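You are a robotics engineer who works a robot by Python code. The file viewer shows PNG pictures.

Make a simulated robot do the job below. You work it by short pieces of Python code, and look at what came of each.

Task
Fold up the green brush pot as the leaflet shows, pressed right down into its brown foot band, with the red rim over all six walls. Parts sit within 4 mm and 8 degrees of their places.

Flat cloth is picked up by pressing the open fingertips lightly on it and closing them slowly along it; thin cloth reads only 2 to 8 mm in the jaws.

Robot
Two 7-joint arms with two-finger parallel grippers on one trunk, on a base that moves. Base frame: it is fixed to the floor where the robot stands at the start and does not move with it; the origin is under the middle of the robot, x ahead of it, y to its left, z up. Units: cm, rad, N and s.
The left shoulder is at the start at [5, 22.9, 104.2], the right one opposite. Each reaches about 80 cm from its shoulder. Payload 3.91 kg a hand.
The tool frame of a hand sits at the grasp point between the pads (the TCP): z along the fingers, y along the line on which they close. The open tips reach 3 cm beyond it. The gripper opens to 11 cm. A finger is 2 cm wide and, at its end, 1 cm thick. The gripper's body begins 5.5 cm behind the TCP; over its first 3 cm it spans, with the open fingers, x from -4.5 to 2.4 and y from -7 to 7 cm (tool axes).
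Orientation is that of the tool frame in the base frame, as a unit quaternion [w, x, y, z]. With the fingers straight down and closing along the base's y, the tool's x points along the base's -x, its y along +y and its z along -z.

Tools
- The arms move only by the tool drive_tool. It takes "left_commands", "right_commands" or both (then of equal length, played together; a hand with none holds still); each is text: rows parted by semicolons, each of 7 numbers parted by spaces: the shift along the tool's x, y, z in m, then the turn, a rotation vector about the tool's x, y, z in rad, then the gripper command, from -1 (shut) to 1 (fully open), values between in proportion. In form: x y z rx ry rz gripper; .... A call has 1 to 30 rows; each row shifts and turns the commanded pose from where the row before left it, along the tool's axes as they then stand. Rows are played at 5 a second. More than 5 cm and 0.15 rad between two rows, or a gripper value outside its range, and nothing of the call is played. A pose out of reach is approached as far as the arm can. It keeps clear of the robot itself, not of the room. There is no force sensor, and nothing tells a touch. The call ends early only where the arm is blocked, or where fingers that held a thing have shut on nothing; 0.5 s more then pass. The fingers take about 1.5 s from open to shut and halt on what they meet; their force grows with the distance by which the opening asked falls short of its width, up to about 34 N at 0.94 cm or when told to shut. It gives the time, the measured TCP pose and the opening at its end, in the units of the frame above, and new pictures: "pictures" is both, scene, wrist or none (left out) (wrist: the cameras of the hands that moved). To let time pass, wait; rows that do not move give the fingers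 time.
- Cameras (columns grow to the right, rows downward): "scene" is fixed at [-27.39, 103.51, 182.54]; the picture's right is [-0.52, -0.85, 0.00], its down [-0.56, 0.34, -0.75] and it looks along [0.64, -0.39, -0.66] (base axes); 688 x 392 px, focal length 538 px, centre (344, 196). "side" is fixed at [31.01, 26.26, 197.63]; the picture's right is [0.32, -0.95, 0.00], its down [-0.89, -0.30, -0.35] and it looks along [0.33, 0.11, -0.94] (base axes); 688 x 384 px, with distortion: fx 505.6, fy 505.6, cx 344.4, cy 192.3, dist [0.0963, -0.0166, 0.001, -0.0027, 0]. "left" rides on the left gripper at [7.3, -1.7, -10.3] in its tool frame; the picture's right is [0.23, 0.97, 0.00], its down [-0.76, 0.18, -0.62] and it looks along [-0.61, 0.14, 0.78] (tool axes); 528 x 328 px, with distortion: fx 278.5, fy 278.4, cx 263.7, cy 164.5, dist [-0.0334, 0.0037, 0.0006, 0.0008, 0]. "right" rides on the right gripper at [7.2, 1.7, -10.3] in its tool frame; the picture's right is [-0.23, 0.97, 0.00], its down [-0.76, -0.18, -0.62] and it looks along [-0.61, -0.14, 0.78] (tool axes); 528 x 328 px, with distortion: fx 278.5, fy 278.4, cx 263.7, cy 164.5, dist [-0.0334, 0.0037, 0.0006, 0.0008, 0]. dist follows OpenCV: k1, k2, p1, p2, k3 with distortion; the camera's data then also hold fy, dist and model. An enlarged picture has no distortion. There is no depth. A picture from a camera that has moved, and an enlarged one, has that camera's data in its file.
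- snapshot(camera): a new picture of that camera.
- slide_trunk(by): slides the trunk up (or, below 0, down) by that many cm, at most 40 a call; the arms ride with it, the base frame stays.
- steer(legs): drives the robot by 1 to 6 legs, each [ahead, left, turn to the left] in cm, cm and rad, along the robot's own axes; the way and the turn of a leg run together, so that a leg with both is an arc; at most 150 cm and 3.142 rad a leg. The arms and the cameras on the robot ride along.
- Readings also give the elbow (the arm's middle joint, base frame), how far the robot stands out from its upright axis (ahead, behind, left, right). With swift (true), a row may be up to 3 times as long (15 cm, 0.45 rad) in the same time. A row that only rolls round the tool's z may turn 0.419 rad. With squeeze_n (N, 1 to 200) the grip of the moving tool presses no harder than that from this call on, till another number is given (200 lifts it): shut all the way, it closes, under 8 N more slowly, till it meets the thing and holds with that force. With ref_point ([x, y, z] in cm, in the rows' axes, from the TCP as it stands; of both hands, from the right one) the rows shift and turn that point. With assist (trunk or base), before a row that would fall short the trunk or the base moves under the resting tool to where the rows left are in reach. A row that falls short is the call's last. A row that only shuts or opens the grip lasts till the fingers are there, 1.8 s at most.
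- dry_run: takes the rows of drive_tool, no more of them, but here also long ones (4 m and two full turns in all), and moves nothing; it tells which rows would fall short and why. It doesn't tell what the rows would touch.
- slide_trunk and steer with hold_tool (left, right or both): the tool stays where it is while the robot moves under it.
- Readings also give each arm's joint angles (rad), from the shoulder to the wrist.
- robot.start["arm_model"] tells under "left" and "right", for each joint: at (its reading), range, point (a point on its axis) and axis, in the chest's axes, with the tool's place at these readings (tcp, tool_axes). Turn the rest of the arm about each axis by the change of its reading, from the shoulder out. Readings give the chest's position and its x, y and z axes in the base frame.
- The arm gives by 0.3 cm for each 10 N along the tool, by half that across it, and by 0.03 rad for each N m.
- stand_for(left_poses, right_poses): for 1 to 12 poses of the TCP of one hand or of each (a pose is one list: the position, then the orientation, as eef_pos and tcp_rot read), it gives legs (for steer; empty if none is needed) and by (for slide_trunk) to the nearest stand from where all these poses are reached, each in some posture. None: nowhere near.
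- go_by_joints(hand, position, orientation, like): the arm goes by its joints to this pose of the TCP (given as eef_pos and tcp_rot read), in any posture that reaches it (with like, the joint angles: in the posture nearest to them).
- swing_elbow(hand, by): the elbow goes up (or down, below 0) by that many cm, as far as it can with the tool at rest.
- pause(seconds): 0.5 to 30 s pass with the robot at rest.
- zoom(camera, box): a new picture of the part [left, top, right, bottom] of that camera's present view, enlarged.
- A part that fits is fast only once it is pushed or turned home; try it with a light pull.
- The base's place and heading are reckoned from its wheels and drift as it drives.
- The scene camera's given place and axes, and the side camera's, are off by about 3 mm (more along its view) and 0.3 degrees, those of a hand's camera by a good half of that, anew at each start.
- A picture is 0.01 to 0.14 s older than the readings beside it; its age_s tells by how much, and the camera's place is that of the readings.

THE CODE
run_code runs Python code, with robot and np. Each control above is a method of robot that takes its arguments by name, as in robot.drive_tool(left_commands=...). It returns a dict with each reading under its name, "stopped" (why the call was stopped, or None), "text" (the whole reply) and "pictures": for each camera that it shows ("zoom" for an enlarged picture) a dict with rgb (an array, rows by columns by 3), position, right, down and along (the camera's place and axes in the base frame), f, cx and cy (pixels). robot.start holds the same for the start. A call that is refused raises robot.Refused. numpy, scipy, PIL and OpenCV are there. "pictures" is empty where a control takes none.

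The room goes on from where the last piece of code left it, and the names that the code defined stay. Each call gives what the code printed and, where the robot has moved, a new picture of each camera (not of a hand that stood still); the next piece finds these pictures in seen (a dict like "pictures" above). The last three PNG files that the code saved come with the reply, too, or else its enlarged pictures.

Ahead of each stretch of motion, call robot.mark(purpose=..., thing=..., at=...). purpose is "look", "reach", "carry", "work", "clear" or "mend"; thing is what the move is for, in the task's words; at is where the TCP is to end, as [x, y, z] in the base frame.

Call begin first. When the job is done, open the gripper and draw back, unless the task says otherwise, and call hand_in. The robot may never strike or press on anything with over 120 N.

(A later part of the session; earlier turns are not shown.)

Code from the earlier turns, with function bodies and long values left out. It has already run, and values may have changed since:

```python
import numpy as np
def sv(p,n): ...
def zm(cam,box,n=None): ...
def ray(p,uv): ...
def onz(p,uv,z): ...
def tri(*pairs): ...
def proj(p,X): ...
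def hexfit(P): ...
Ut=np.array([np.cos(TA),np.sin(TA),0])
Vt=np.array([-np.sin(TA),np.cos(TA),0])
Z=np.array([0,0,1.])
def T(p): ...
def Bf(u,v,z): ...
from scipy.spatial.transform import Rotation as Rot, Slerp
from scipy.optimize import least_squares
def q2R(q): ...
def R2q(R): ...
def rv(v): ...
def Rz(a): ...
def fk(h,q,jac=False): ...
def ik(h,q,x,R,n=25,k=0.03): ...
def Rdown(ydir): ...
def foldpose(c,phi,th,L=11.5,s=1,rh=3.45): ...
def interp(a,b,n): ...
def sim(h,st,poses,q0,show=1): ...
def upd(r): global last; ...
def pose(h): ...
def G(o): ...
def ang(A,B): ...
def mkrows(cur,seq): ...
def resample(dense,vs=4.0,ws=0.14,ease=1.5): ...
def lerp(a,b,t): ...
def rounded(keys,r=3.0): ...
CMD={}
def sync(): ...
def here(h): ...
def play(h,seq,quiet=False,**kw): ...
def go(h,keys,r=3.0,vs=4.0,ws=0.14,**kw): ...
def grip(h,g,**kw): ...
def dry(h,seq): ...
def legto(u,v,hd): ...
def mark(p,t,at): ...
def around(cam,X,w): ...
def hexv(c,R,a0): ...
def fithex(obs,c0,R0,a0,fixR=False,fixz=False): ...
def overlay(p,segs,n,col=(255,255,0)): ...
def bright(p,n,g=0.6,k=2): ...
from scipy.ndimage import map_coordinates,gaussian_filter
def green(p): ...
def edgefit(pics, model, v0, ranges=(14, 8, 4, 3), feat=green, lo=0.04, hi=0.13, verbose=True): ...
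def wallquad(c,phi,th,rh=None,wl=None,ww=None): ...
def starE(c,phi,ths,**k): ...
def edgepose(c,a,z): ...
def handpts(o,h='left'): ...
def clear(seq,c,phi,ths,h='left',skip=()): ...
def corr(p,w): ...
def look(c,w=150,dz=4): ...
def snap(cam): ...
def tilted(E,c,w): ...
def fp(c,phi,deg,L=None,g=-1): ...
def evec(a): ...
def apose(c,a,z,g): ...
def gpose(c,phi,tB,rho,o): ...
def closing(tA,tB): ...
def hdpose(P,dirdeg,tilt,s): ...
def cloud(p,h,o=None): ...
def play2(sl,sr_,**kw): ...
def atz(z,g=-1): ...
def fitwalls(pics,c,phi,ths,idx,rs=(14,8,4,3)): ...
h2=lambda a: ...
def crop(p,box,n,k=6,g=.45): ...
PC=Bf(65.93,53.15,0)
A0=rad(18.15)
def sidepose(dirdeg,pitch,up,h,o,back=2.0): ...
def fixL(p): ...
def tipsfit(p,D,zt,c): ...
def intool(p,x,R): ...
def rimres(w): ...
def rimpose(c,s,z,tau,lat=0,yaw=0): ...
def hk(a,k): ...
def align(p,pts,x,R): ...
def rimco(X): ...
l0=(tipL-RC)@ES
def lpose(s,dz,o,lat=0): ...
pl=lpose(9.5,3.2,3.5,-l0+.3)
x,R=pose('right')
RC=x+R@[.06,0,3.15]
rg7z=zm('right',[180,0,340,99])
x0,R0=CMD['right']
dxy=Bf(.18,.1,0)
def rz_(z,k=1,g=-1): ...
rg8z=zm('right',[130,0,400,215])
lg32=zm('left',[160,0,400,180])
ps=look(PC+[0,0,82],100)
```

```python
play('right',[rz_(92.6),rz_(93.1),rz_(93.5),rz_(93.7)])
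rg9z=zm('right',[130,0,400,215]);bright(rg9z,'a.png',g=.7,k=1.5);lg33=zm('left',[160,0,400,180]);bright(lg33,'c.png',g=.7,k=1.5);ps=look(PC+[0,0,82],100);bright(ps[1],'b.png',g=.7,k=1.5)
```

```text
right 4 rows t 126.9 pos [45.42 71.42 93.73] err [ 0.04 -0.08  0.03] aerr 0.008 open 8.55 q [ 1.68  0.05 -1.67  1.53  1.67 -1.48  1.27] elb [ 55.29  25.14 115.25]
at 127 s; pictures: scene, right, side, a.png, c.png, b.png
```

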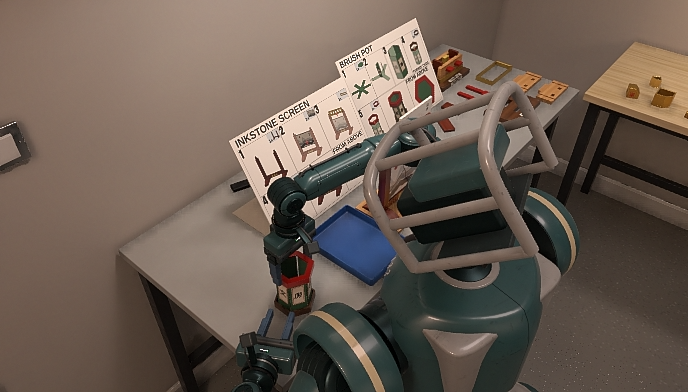

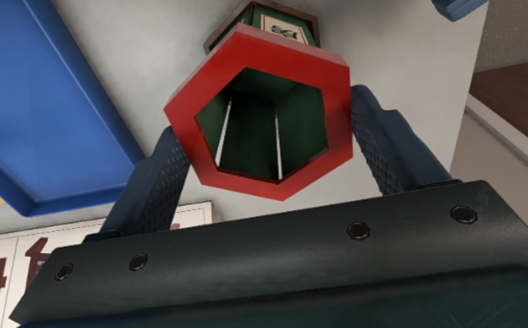

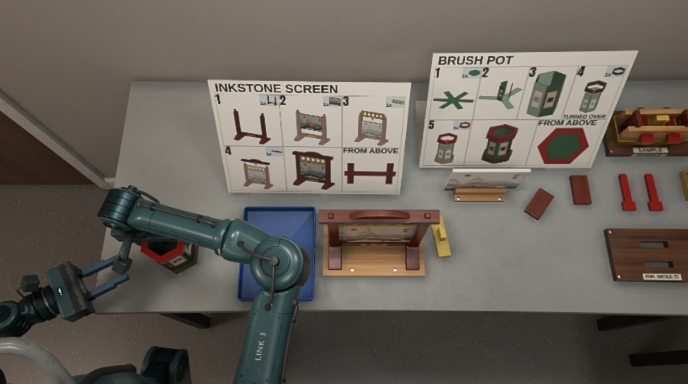

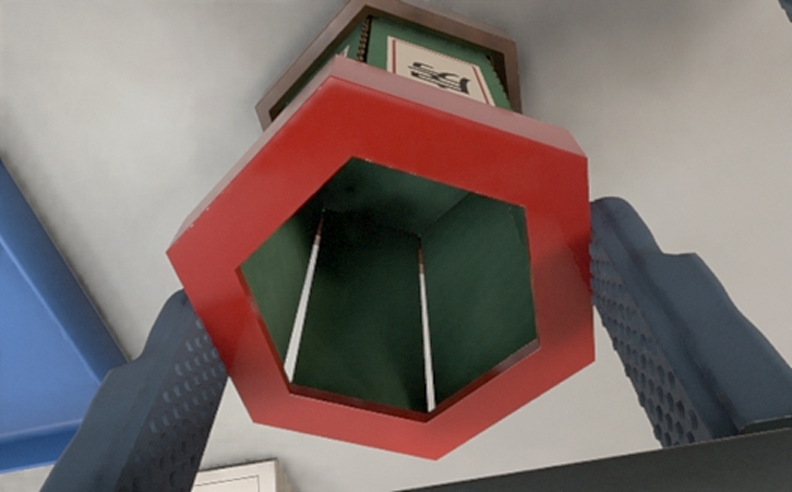

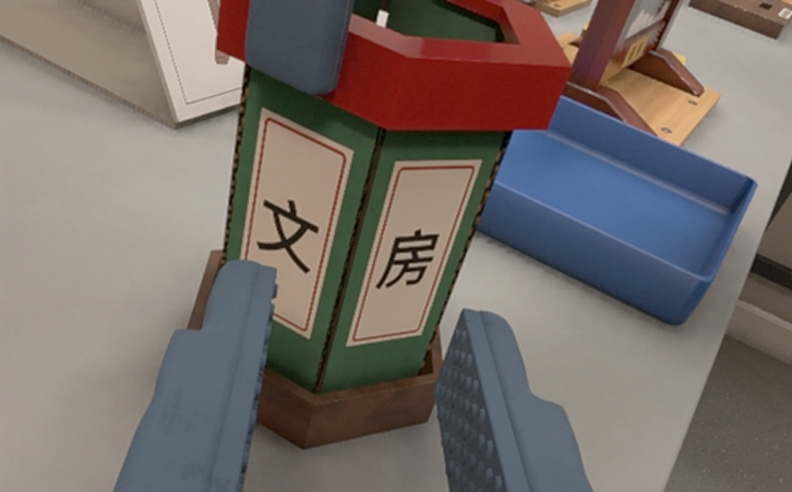

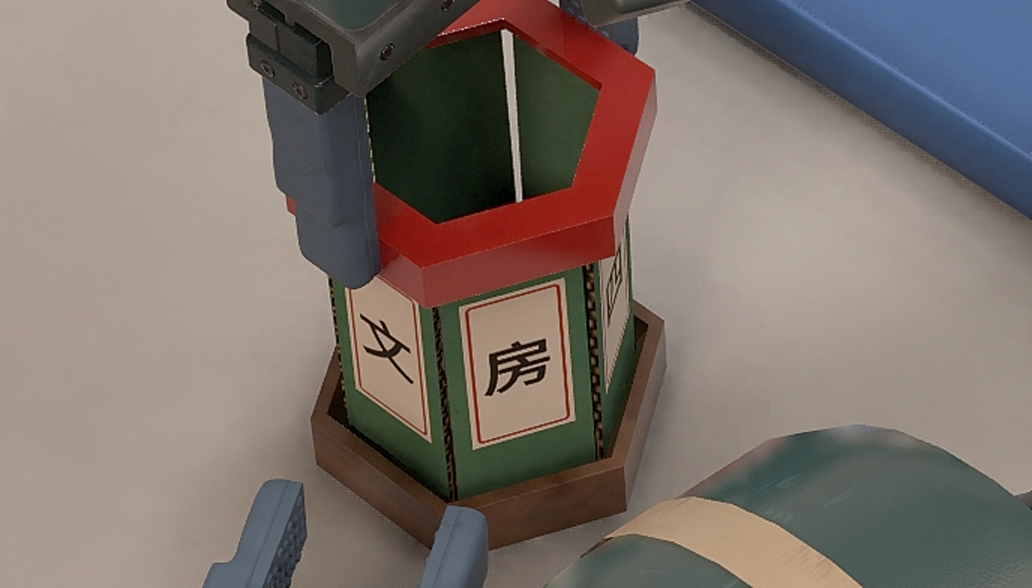

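```python
mark('work','green brush pot',rz_(93.1)[0])
play('right',[rz_(93.4),rz_(93.1),rz_(92.8),rz_(92.5),rz_(92.2),rz_(92.0)])
lf=zm('side',[468,120,532,168]);bright(lf,'a.png',g=.8,k=2)
ps=look(PC+[0,0,82],100);bright(ps[1],'b.png',g=.7,k=2)
lf4=zm('side',[575,74,615,100]);bright(lf4,'c.png',g=.6,k=1.5)
```

```text
right 6 rows t 128.3 pos [45.35 71.56 93.17] err [-0.03  0.06  1.17] aerr 0.011 open 8.55 q [ 1.68  0.04 -1.69  1.53  1.68 -1.46  1.28] elb [ 55.08  25.23 115.07]
at 128 s; pictures: scene, right, side, a.png, b.png, c.png
```

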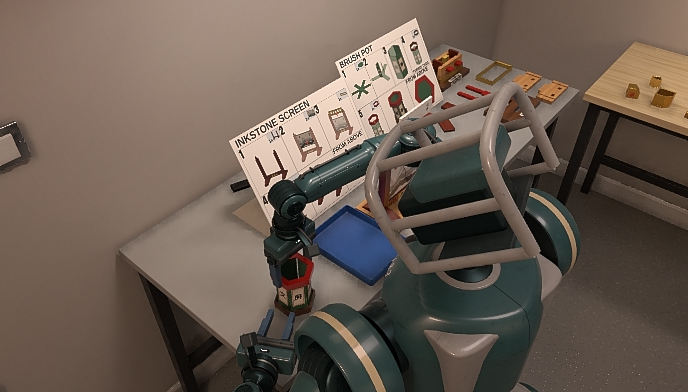

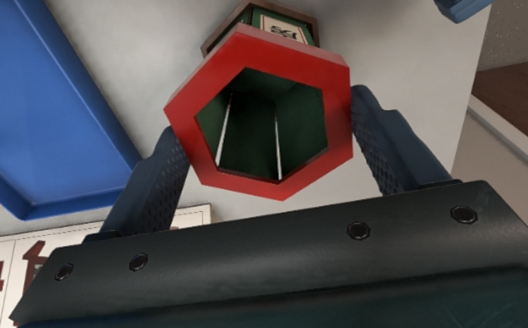

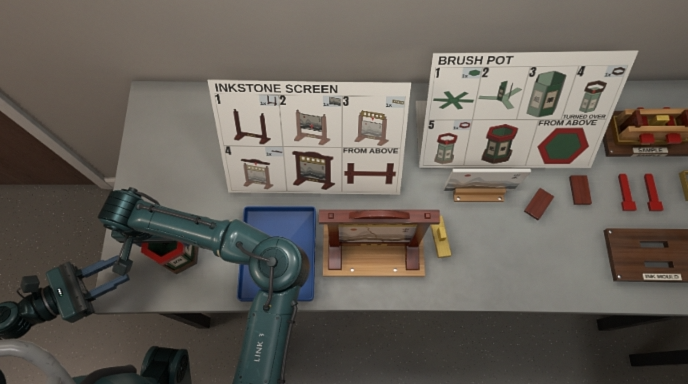

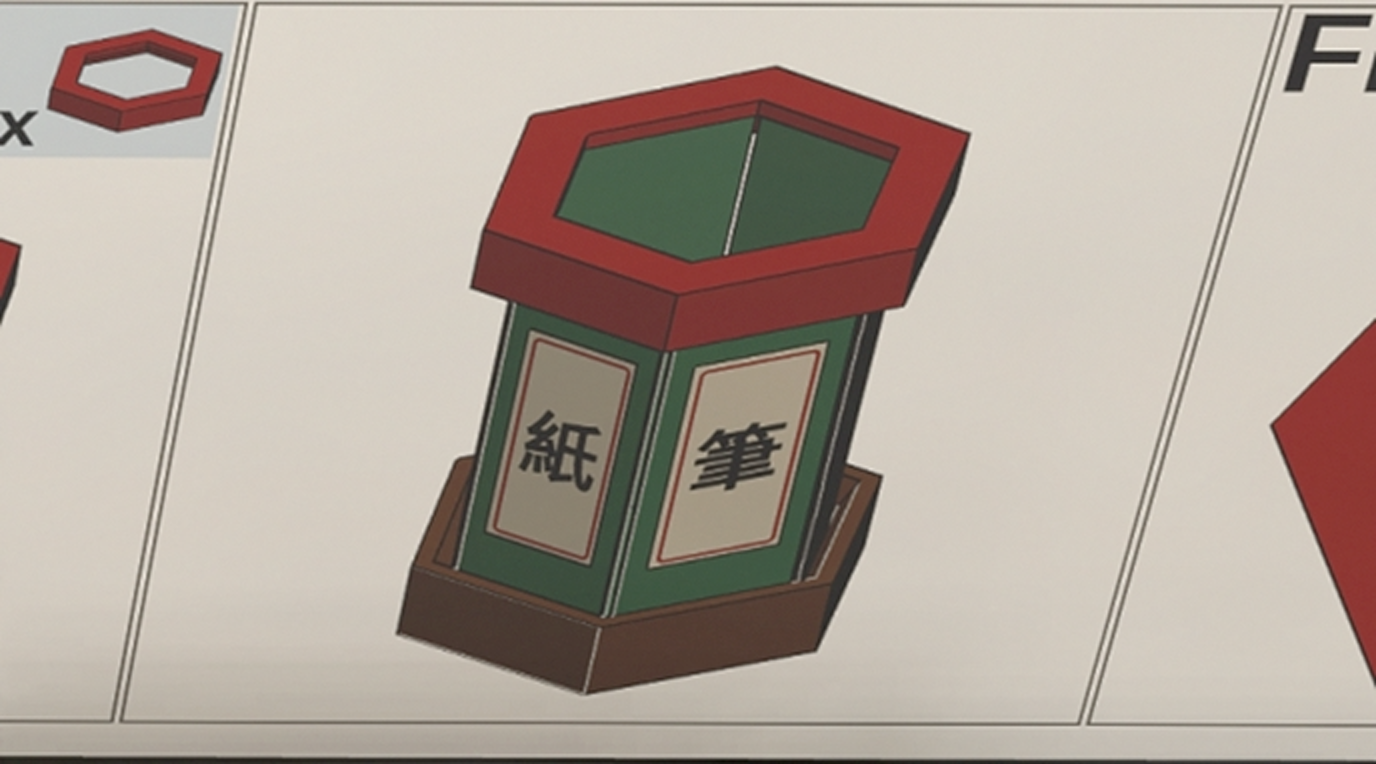

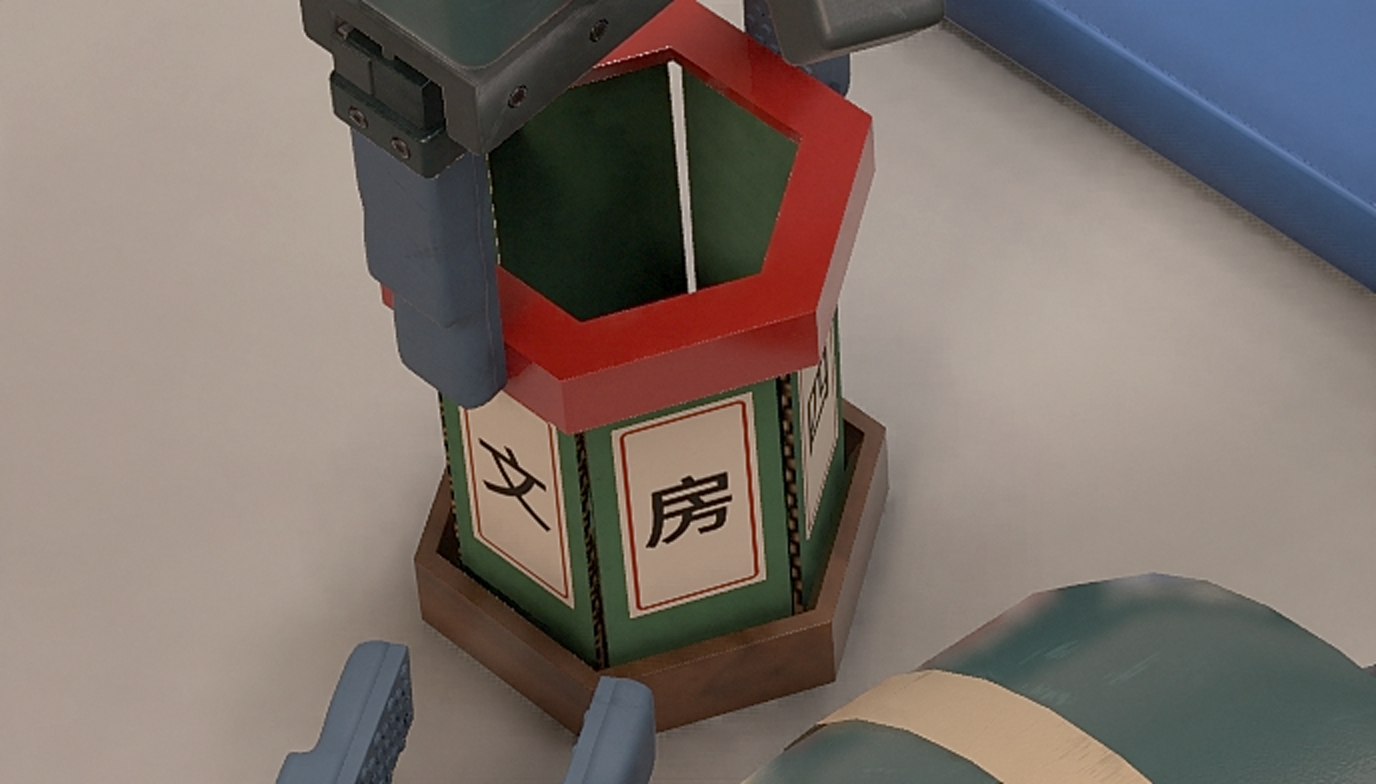

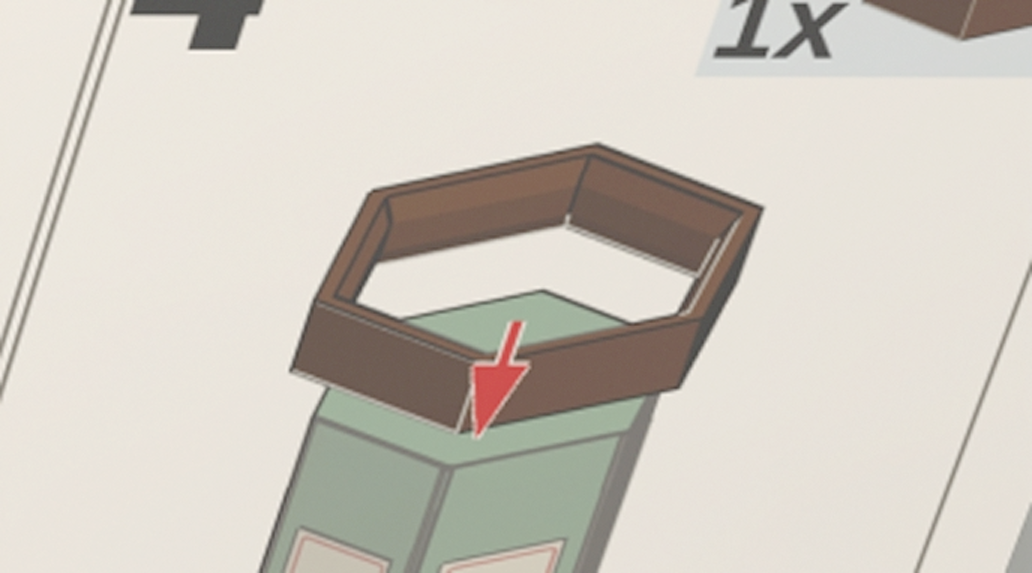

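```python
def V(k,z,Rr=4.965): return np.array([Rr*np.cos(k*np.pi/3),Rr*np.sin(k*np.pi/3),z])
def Lb(k,s,z,w=1.33):
    a=(k+.5)*np.pi/3;return 3.57*evec(a)+s*w*evec(a+np.pi/2)+z*Z
def model(q):
    zb,zr,l0_,l1_=q;H_=11.55
    return np.array([V(0,H_),V(1,H_),V(2,H_),V(3,H_),V(4,H_),V(5,H_),V(0,zr),V(1,zr),V(2,zr),V(0,zb),V(1,zb),V(2,zb),V(3,zb),V(0,0),V(1,0),V(2,0),Lb(0,-1,l1_),Lb(0,1,l1_),Lb(0,-1,l0_),Lb(0,1,l0_),Lb(1,-1,l1_),Lb(1,1,l1_),Lb(1,-1,l0_),Lb(1,1,l0_)])
uvL=np.array([(485,229),(678,295),(920,250),(971,133),(777,66),(530,115),(471,287),(665,352),(903,306),(413,565),(600,628),(834,583),(882,476),(397,633),(585,694),(816,650),(529,330),(637,364),(485,530),(591,564),(695,367),(828,343),(648,569),(779,543)],float)
def dlt(q):
    X=np.c_[model(q),np.ones(24)];u=(uvL-uvL.mean(0))/200
    A=np.r_[np.c_[X,0*X,-u[:,:1]*X[:,:3]],np.c_[0*X,X,-u[:,1:]*X[:,:3]]];p=np.r_[np.linalg.lstsq(A,np.r_[u[:,0],u[:,1]],rcond=None)[0],1].reshape(3,4);y=X@p.T
    return ((y[:,:2]/y[:,2:]-u)*200).ravel()
s_=least_squares(dlt,[2,10,3,9]);print('leaflet: band top, rim bottom, label low, label high',s_.x,'rms',np.sqrt(np.mean(s_.fun**2)))
idx=[1,2,3,7,8,9,11,12,13,15,19,20,21,22,23]
uvR=np.array([hk(a,2) for a in [(560,381),(814,311),(871,115),(566,434),(817,362),(415,560),(831,623),(886,429),(422,617),(834,681),(573,609),(611,432),(753,391),(632,618),(766,580)]])
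s_=least_squares(lambda w:(proj(ps[1],model(w[:4])[idx]@Rz(w[7]).T*w[8]+w[4:7])-uvR).ravel().tolist()+[(w[6]-80)*20],[2,10,3,9,*PC[:2],80,A0+np.pi/3,1]);print('real',s_.x[:4],s_.x[8],'rms',np.sqrt(np.mean(s_.fun**2)))
```

```text
leaflet: band top, rim bottom, label low, label high [1.99 9.95 3.05 8.81] rms 1.2004351777407771
real [1.91 9.99 2.87 8.73] 1.0003441264027324 rms 0.8084815085141683
at 128 s; pictures: none, as the robot has not moved
```

```python
endR=(Bf(56,38,106),R0,1)
mark('clear','red rim',endR[0])
play('right',[rz_(92.6),rz_(93.0),rz_(93.0,g=1)])
sr_=resample(rounded([here('right'),rz_(99,g=1),endR],2),vs=3)
h0=here('left');sl=resample(rounded([h0,(h0[0]+5*Vt-1*Ut+[0,0,2],h0[1],G(7)),(h0[0]+11*Vt+[0,0,6],h0[1],1)],2),vs=2)
play2(sl,sr_)
ps=look(PC+[0,0,82],110);bright(ps[0],'a.png',g=.7,k=1.5);bright(ps[1],'b.png',g=.7,k=1.5)
```

```text
right 3 rows t 129.4 pos [45.31 71.52 92.99] err [-0.07  0.02 -0.01] aerr 0.004 open 11.0 q [ 1.68  0.04 -1.69  1.53  1.68 -1.46  1.27] elb [ 55.31  25.18 115.27]
every row is in reach
left 10 rows t 131.8 pos [32.33 90.31 94.54] err [-0.02 -0.08 -0.17] aerr 0.006 open 11.0 q [-0.91  0.71  0.64  2.33  2.3  -0.75  1.73] elb [21.15 99.48 96.64]
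right 10 rows t 131.8 pos [ 40.75  53.94 106.09] err [-0.11 -0.01  0.09] aerr 0.003 open 11.0 q [ 1.91  0.61 -1.48  2.08  1.96 -1.68  1.3 ] elb [ 46.09   9.84 121.01]
at 132 s; pictures: scene, right, left, side, a.png, b.png
```

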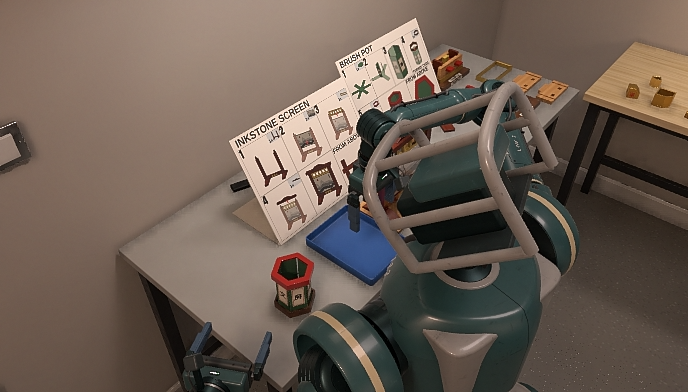

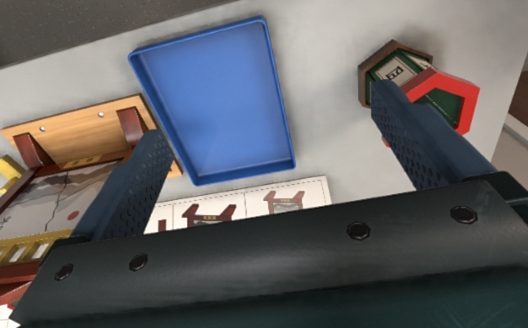

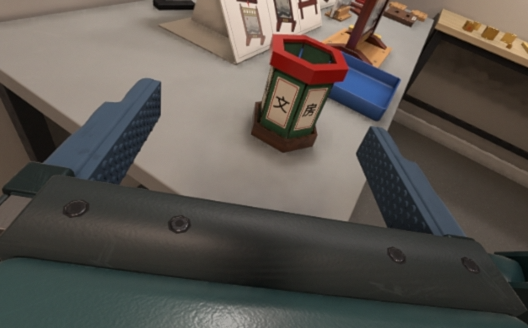

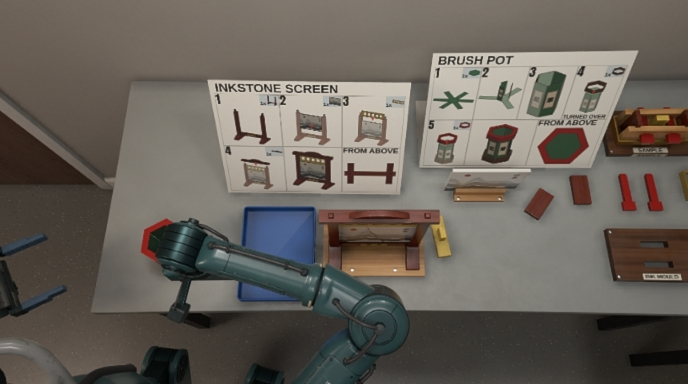

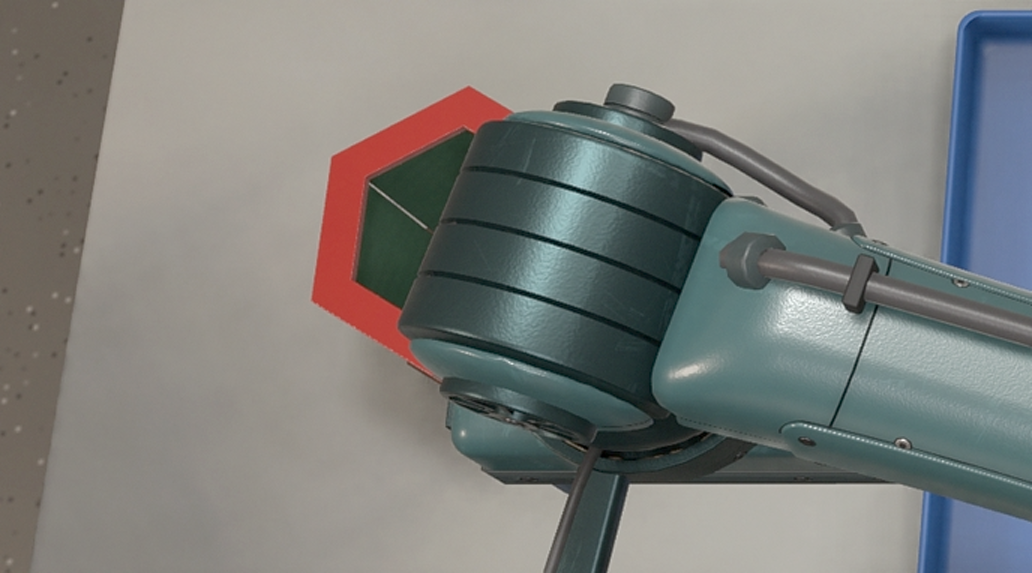

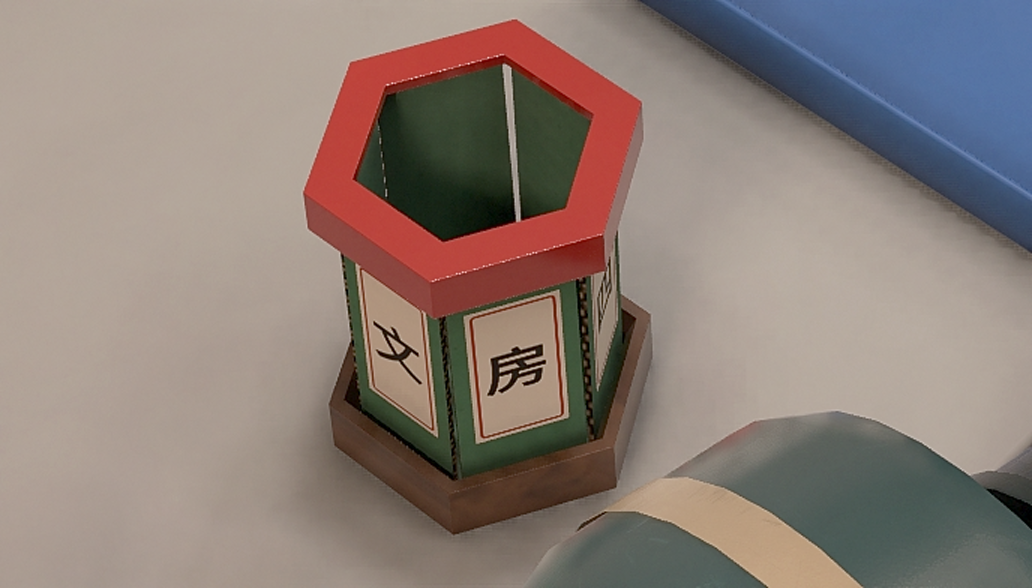

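```python
before=ps[1]['rgb'].astype(float)
upd(robot.pause(seconds=3))
ps2=look(PC+[0,0,82],110);print('change',np.abs(gaussian_filter(ps2[1]['rgb'].astype(float)-before,(2,2,0)))[5:360,195:440].max())
vr=fithex([(ps2[1],[hk(a,1.5) for a in [(350,63),(515,19),(642,102),(604,234),(431,281),(304,193)]]),(ps2[0],[hk(a,1.5) for a in [(469,86),(331,157),(312,300)]])],PC+[0,0,91.5],4.965,A0,True)
vb=fithex([(ps2[1],[hk(a,1.5) for a in [(329,404),(449,493),(614,447),(651,315)]])],np.r_[PC[:2],82.0],4.965,A0,True,True)
print('rim minus band',vr[:2]-vb[:2],np.degrees(vr[4]-vb[4]))
lz=zm('left',[190,22,410,159]);bright(lz,'a.png',g=.7,k=2)
```

```text
change 3.2089364957459563
c [45.3  71.6  91.52] T [65.87 53.3  91.52] R 4.963 AF 8.596 vertex 19.28 rms 0.53
c [45.29 71.65 82.  ] T [65.87 53.35 82.  ] R 4.965 AF 8.600 vertex 18.69 rms 0.27
rim minus band [ 0.02 -0.04] 0.5933139604417569
at 135 s; pictures: scene, side, a.png
```

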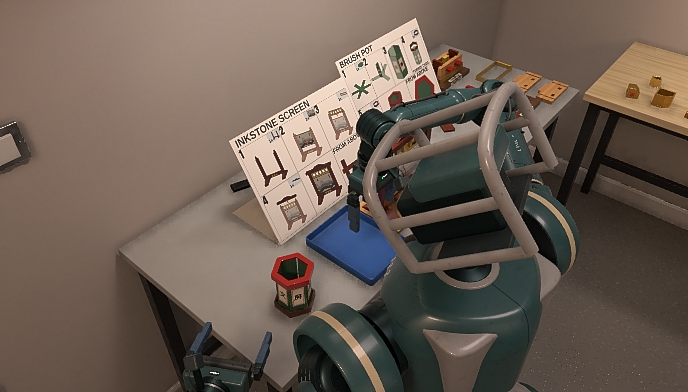

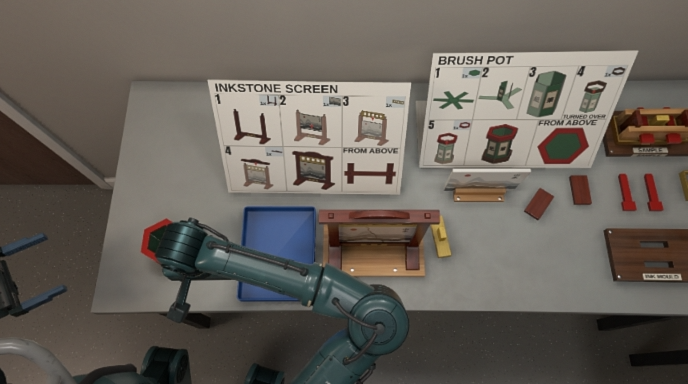

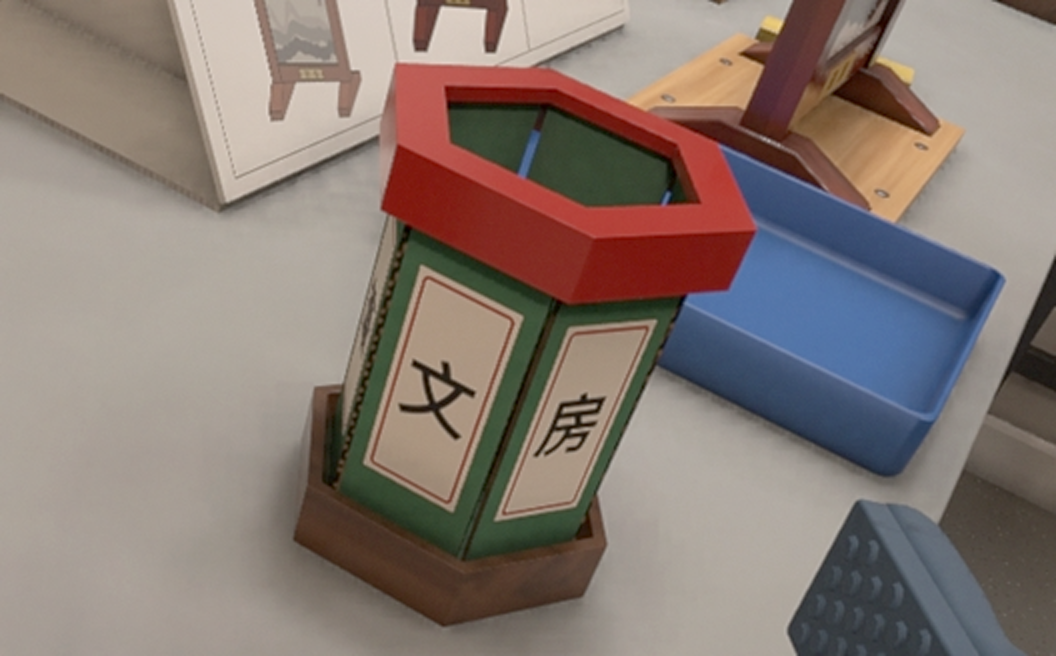

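Request:
hand_in()

```text
Handed in.
```

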